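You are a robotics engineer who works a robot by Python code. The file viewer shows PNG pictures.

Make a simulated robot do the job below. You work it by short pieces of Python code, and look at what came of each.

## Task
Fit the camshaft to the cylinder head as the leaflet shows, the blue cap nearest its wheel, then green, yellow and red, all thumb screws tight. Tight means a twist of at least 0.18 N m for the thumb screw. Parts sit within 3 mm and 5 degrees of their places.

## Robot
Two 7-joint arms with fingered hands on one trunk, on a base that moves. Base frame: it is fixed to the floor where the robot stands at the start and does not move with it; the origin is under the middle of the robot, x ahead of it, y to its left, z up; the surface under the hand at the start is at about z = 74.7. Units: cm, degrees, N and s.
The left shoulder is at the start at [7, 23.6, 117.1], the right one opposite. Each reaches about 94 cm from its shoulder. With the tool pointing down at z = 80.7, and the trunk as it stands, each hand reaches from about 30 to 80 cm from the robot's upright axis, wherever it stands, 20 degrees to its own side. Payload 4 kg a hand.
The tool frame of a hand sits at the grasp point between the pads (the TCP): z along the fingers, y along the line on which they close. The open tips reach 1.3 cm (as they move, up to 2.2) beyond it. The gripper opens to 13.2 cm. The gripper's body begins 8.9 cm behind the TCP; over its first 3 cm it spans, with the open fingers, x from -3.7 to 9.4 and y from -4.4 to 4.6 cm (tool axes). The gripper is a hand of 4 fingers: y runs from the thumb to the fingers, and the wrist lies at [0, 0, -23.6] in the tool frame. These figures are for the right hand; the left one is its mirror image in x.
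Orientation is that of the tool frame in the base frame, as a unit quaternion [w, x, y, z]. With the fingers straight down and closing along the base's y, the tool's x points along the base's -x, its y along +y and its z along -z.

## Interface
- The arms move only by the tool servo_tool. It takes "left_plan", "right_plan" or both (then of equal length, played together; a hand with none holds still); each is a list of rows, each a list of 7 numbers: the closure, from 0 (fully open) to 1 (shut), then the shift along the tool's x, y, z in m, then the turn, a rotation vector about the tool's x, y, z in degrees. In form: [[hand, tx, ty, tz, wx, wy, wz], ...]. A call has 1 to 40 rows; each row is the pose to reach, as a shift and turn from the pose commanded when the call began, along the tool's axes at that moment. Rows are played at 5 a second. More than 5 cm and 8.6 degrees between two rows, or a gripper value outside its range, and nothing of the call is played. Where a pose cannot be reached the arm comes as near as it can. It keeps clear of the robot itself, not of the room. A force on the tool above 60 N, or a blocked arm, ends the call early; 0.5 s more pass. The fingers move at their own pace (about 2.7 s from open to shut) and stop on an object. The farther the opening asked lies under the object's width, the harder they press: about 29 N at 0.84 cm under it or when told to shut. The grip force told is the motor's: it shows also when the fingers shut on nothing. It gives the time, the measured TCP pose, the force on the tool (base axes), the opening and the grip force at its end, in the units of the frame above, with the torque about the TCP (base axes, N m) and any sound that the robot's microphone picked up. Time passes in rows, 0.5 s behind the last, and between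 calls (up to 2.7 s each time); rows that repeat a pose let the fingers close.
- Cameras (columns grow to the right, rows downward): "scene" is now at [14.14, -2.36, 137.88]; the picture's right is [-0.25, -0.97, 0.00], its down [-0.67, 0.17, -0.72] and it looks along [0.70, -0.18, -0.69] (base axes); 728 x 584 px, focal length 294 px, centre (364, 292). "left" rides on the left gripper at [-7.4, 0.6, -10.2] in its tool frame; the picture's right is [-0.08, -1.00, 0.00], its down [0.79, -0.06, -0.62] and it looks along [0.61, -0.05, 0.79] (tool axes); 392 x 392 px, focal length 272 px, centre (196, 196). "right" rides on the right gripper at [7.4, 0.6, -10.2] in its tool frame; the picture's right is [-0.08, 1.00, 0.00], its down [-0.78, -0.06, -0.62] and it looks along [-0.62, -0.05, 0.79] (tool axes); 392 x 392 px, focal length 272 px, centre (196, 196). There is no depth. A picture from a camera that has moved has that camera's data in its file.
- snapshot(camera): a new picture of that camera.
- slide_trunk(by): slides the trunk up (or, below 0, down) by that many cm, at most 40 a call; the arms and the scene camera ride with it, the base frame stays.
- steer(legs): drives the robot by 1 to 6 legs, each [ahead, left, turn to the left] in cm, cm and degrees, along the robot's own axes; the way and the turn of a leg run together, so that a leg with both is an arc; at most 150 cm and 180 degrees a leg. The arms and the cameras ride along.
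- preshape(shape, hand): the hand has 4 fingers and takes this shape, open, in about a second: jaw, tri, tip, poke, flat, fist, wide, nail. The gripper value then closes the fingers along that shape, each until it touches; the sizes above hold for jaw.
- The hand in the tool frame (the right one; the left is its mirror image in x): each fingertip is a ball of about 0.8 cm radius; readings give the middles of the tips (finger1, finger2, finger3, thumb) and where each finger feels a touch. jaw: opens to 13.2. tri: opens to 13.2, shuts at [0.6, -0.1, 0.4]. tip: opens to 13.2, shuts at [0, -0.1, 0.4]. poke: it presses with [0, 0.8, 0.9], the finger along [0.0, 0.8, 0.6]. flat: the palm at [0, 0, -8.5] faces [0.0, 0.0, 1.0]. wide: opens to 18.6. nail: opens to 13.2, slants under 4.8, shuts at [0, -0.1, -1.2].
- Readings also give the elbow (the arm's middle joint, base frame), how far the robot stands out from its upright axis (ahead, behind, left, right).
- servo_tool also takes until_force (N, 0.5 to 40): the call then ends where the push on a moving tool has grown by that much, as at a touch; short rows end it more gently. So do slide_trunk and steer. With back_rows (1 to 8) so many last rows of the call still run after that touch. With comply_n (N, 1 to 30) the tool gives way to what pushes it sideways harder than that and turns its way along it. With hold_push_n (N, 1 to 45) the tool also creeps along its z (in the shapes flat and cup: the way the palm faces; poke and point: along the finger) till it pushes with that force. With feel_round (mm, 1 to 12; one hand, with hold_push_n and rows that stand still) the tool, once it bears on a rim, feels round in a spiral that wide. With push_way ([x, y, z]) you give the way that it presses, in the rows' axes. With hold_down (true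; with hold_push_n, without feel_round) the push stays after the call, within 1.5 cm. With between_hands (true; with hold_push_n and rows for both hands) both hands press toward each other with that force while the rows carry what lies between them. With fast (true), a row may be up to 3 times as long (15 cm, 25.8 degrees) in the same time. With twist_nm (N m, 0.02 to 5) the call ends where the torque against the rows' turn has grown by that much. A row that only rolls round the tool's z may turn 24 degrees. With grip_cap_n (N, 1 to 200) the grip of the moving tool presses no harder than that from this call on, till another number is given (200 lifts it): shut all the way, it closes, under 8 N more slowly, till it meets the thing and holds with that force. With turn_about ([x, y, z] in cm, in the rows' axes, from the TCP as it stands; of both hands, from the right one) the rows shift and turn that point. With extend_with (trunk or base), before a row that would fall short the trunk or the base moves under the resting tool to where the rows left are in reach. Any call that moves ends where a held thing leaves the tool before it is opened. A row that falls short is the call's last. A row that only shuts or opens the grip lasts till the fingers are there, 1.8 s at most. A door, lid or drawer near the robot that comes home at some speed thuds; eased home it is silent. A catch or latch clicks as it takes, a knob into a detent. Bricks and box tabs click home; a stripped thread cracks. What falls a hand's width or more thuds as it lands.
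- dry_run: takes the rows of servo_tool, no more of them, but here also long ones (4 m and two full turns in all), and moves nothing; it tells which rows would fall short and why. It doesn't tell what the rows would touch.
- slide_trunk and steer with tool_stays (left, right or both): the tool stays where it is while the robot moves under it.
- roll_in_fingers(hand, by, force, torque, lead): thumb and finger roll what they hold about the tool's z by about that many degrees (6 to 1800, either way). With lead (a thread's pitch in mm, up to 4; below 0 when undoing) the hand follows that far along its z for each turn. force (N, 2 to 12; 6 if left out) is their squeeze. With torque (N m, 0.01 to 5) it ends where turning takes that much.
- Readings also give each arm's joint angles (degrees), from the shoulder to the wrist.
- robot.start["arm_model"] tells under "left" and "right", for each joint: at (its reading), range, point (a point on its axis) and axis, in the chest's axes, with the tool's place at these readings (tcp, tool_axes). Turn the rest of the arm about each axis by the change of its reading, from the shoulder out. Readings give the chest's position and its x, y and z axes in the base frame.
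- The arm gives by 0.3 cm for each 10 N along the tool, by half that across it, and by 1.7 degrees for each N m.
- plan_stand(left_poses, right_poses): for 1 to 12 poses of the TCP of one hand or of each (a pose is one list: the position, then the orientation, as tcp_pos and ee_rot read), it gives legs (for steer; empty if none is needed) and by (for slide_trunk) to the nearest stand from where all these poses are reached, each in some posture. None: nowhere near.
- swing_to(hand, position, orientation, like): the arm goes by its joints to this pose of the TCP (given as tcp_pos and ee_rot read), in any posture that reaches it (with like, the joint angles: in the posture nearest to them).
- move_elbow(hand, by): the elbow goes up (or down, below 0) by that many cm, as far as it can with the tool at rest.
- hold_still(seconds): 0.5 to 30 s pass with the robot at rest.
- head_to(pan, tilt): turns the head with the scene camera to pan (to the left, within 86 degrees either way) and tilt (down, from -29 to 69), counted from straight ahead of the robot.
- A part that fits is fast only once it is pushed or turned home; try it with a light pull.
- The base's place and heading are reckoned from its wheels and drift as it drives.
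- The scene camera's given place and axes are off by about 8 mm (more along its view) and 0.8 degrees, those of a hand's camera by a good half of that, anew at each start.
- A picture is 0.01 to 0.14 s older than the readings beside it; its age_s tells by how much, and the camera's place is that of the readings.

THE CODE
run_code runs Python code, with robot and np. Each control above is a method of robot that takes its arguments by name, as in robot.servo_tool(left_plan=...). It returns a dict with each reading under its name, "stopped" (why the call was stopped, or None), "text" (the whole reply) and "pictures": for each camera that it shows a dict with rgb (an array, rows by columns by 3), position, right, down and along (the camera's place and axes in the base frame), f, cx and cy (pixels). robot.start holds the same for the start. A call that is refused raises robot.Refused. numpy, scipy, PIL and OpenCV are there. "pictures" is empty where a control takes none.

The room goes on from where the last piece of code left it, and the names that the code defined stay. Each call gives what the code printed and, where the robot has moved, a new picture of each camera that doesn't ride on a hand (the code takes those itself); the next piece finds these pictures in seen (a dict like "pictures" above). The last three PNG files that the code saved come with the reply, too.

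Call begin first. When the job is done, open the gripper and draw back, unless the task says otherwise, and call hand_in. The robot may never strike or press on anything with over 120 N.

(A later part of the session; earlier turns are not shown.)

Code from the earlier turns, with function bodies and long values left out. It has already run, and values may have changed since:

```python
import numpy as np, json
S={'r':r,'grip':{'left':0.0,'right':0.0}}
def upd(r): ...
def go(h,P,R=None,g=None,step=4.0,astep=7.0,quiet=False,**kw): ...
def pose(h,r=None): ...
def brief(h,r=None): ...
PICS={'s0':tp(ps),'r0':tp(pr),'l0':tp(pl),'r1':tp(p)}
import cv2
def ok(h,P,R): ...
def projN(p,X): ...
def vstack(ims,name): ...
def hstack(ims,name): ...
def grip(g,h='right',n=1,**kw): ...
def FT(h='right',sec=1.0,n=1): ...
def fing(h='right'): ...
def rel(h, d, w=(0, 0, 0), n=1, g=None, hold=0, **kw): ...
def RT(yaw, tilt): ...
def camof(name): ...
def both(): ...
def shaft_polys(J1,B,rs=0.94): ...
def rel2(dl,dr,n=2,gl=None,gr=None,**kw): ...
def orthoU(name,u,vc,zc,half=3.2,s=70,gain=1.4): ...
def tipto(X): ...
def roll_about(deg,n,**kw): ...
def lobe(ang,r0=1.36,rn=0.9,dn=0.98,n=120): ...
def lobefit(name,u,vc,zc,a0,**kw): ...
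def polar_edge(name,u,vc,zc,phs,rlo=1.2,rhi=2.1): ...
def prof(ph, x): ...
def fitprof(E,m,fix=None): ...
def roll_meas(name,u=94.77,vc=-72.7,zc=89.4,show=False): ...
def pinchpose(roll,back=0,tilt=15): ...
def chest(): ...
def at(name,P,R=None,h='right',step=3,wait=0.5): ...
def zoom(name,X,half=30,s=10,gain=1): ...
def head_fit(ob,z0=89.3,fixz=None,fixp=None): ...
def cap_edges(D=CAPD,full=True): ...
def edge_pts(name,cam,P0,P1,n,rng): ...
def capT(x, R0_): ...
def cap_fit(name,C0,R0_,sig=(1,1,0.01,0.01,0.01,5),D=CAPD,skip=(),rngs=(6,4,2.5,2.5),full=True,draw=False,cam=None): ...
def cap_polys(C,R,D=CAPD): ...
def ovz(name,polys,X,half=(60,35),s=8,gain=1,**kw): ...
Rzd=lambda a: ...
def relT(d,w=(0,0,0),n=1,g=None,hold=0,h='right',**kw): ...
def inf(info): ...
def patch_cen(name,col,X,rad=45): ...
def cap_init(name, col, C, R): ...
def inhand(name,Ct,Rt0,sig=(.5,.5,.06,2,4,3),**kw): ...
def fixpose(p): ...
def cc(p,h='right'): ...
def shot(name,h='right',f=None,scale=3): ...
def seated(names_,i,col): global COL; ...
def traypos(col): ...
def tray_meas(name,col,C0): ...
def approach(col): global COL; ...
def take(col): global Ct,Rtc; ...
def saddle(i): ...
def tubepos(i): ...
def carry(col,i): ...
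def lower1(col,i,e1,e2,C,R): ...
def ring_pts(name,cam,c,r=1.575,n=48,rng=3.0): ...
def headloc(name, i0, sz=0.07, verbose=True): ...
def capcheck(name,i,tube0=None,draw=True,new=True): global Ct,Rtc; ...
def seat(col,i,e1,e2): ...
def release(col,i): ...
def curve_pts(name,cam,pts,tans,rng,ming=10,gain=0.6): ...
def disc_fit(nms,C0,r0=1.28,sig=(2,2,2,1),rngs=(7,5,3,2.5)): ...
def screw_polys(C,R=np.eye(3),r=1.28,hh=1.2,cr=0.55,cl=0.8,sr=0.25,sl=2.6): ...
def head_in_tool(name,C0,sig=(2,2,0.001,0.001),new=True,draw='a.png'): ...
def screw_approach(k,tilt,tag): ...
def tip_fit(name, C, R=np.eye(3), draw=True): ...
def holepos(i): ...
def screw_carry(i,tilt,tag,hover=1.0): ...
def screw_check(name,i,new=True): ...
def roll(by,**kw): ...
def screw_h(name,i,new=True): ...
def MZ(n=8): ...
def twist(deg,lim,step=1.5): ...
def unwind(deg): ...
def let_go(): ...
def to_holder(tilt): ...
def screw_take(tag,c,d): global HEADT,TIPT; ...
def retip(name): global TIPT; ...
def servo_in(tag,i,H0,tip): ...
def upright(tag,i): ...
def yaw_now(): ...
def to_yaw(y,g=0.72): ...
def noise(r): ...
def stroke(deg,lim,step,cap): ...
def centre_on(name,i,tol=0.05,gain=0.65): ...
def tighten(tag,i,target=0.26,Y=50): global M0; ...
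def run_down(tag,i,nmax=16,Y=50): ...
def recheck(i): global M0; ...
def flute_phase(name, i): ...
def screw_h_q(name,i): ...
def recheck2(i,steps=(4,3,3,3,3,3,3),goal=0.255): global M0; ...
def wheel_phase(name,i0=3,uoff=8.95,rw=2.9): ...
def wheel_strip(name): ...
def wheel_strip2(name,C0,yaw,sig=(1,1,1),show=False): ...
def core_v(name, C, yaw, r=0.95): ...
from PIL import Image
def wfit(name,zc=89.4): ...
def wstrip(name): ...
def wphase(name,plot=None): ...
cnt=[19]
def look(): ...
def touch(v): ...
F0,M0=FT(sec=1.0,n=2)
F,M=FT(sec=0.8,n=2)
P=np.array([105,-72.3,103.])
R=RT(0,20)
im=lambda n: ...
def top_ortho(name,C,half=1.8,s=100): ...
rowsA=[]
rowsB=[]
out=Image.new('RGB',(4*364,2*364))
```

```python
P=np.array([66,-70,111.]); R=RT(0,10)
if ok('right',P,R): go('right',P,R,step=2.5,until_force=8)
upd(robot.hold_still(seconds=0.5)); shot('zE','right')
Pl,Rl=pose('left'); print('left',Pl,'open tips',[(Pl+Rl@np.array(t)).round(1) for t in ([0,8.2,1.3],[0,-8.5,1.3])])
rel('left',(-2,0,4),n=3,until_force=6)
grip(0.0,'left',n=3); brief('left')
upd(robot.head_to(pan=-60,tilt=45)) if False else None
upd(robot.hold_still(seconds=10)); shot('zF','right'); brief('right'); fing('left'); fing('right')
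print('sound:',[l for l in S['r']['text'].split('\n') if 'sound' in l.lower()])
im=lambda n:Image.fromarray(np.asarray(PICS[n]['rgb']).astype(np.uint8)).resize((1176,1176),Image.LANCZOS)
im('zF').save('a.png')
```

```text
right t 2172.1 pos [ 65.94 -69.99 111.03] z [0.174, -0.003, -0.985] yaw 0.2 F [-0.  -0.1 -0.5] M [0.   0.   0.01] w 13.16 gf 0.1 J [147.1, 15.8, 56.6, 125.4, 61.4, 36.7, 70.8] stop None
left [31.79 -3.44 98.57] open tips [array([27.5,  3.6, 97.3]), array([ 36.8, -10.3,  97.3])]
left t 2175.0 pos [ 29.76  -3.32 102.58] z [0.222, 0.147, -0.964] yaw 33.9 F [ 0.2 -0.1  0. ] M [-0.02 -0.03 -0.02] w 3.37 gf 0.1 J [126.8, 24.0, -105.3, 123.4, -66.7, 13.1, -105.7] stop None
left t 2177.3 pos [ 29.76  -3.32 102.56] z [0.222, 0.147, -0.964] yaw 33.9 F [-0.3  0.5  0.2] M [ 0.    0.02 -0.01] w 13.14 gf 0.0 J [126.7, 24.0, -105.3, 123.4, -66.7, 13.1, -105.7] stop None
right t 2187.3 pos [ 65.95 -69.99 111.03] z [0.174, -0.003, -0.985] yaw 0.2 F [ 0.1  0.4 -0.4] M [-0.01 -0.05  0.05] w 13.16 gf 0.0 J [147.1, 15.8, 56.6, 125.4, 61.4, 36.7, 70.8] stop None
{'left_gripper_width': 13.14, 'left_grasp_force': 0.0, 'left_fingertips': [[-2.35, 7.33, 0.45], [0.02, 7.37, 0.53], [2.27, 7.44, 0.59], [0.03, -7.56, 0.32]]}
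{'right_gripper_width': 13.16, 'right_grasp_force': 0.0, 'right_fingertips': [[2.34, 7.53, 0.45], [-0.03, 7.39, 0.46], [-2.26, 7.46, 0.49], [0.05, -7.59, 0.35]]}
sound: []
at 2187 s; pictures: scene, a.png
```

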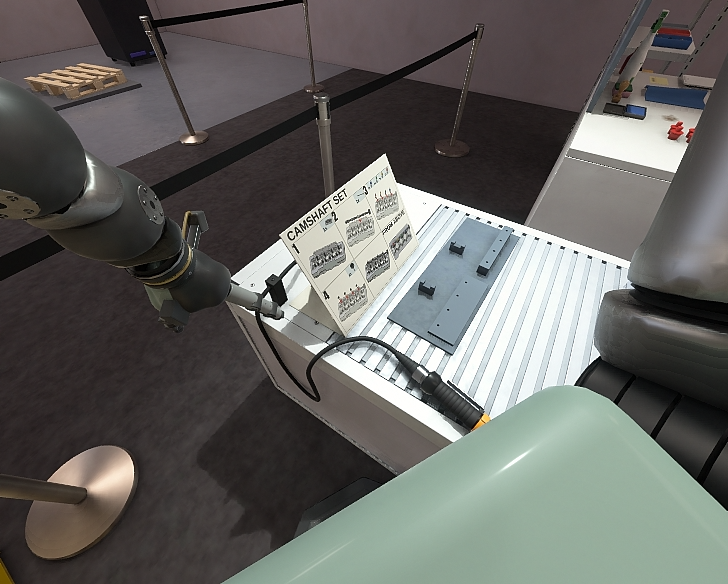

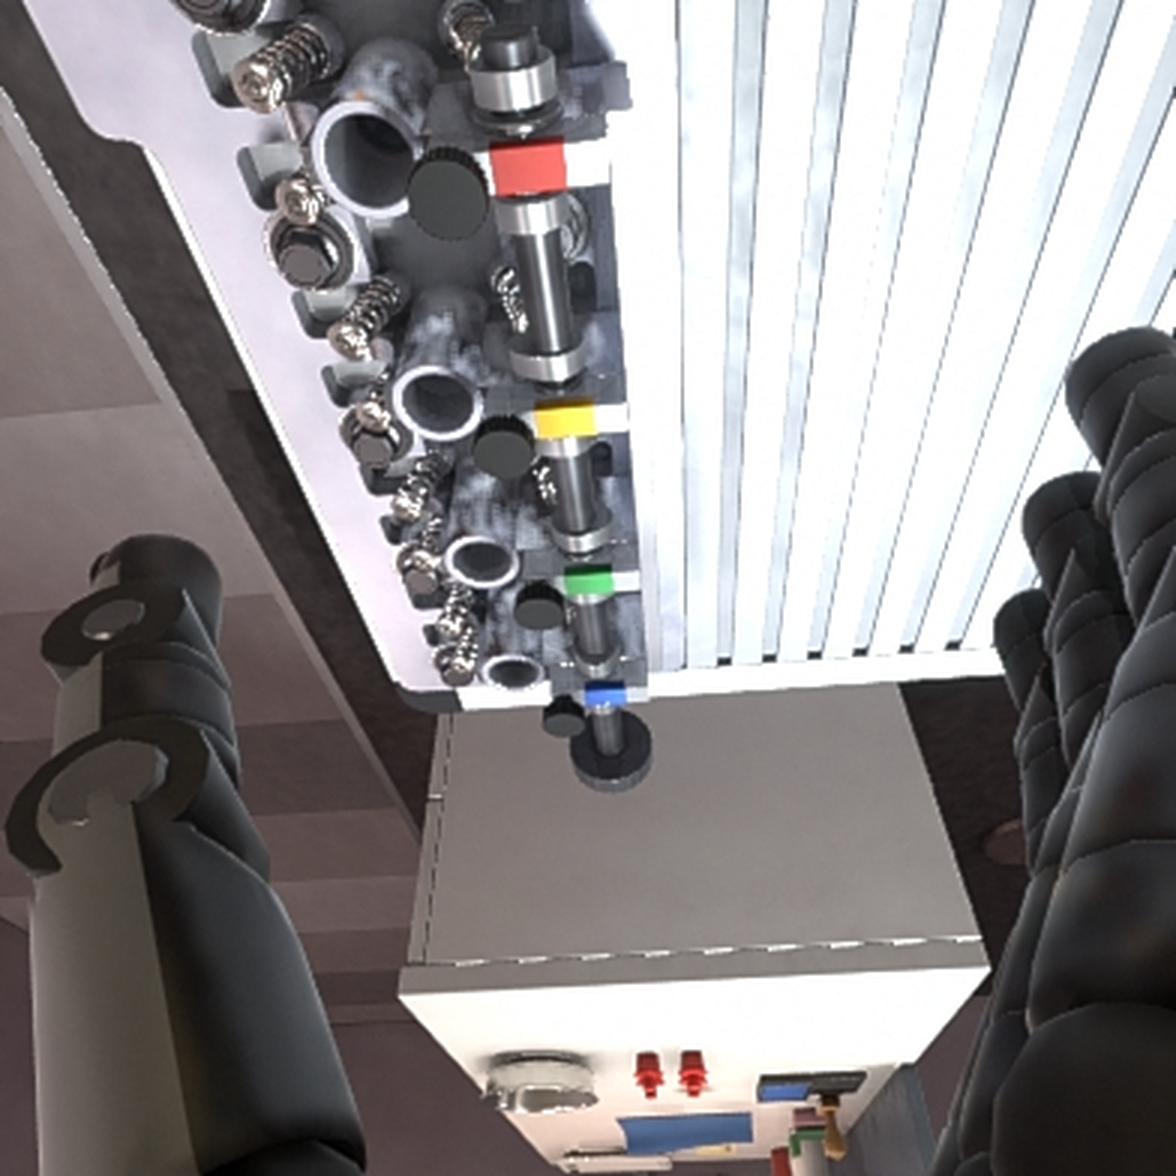

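Request:
hand_in()

```text
Handed in.
```

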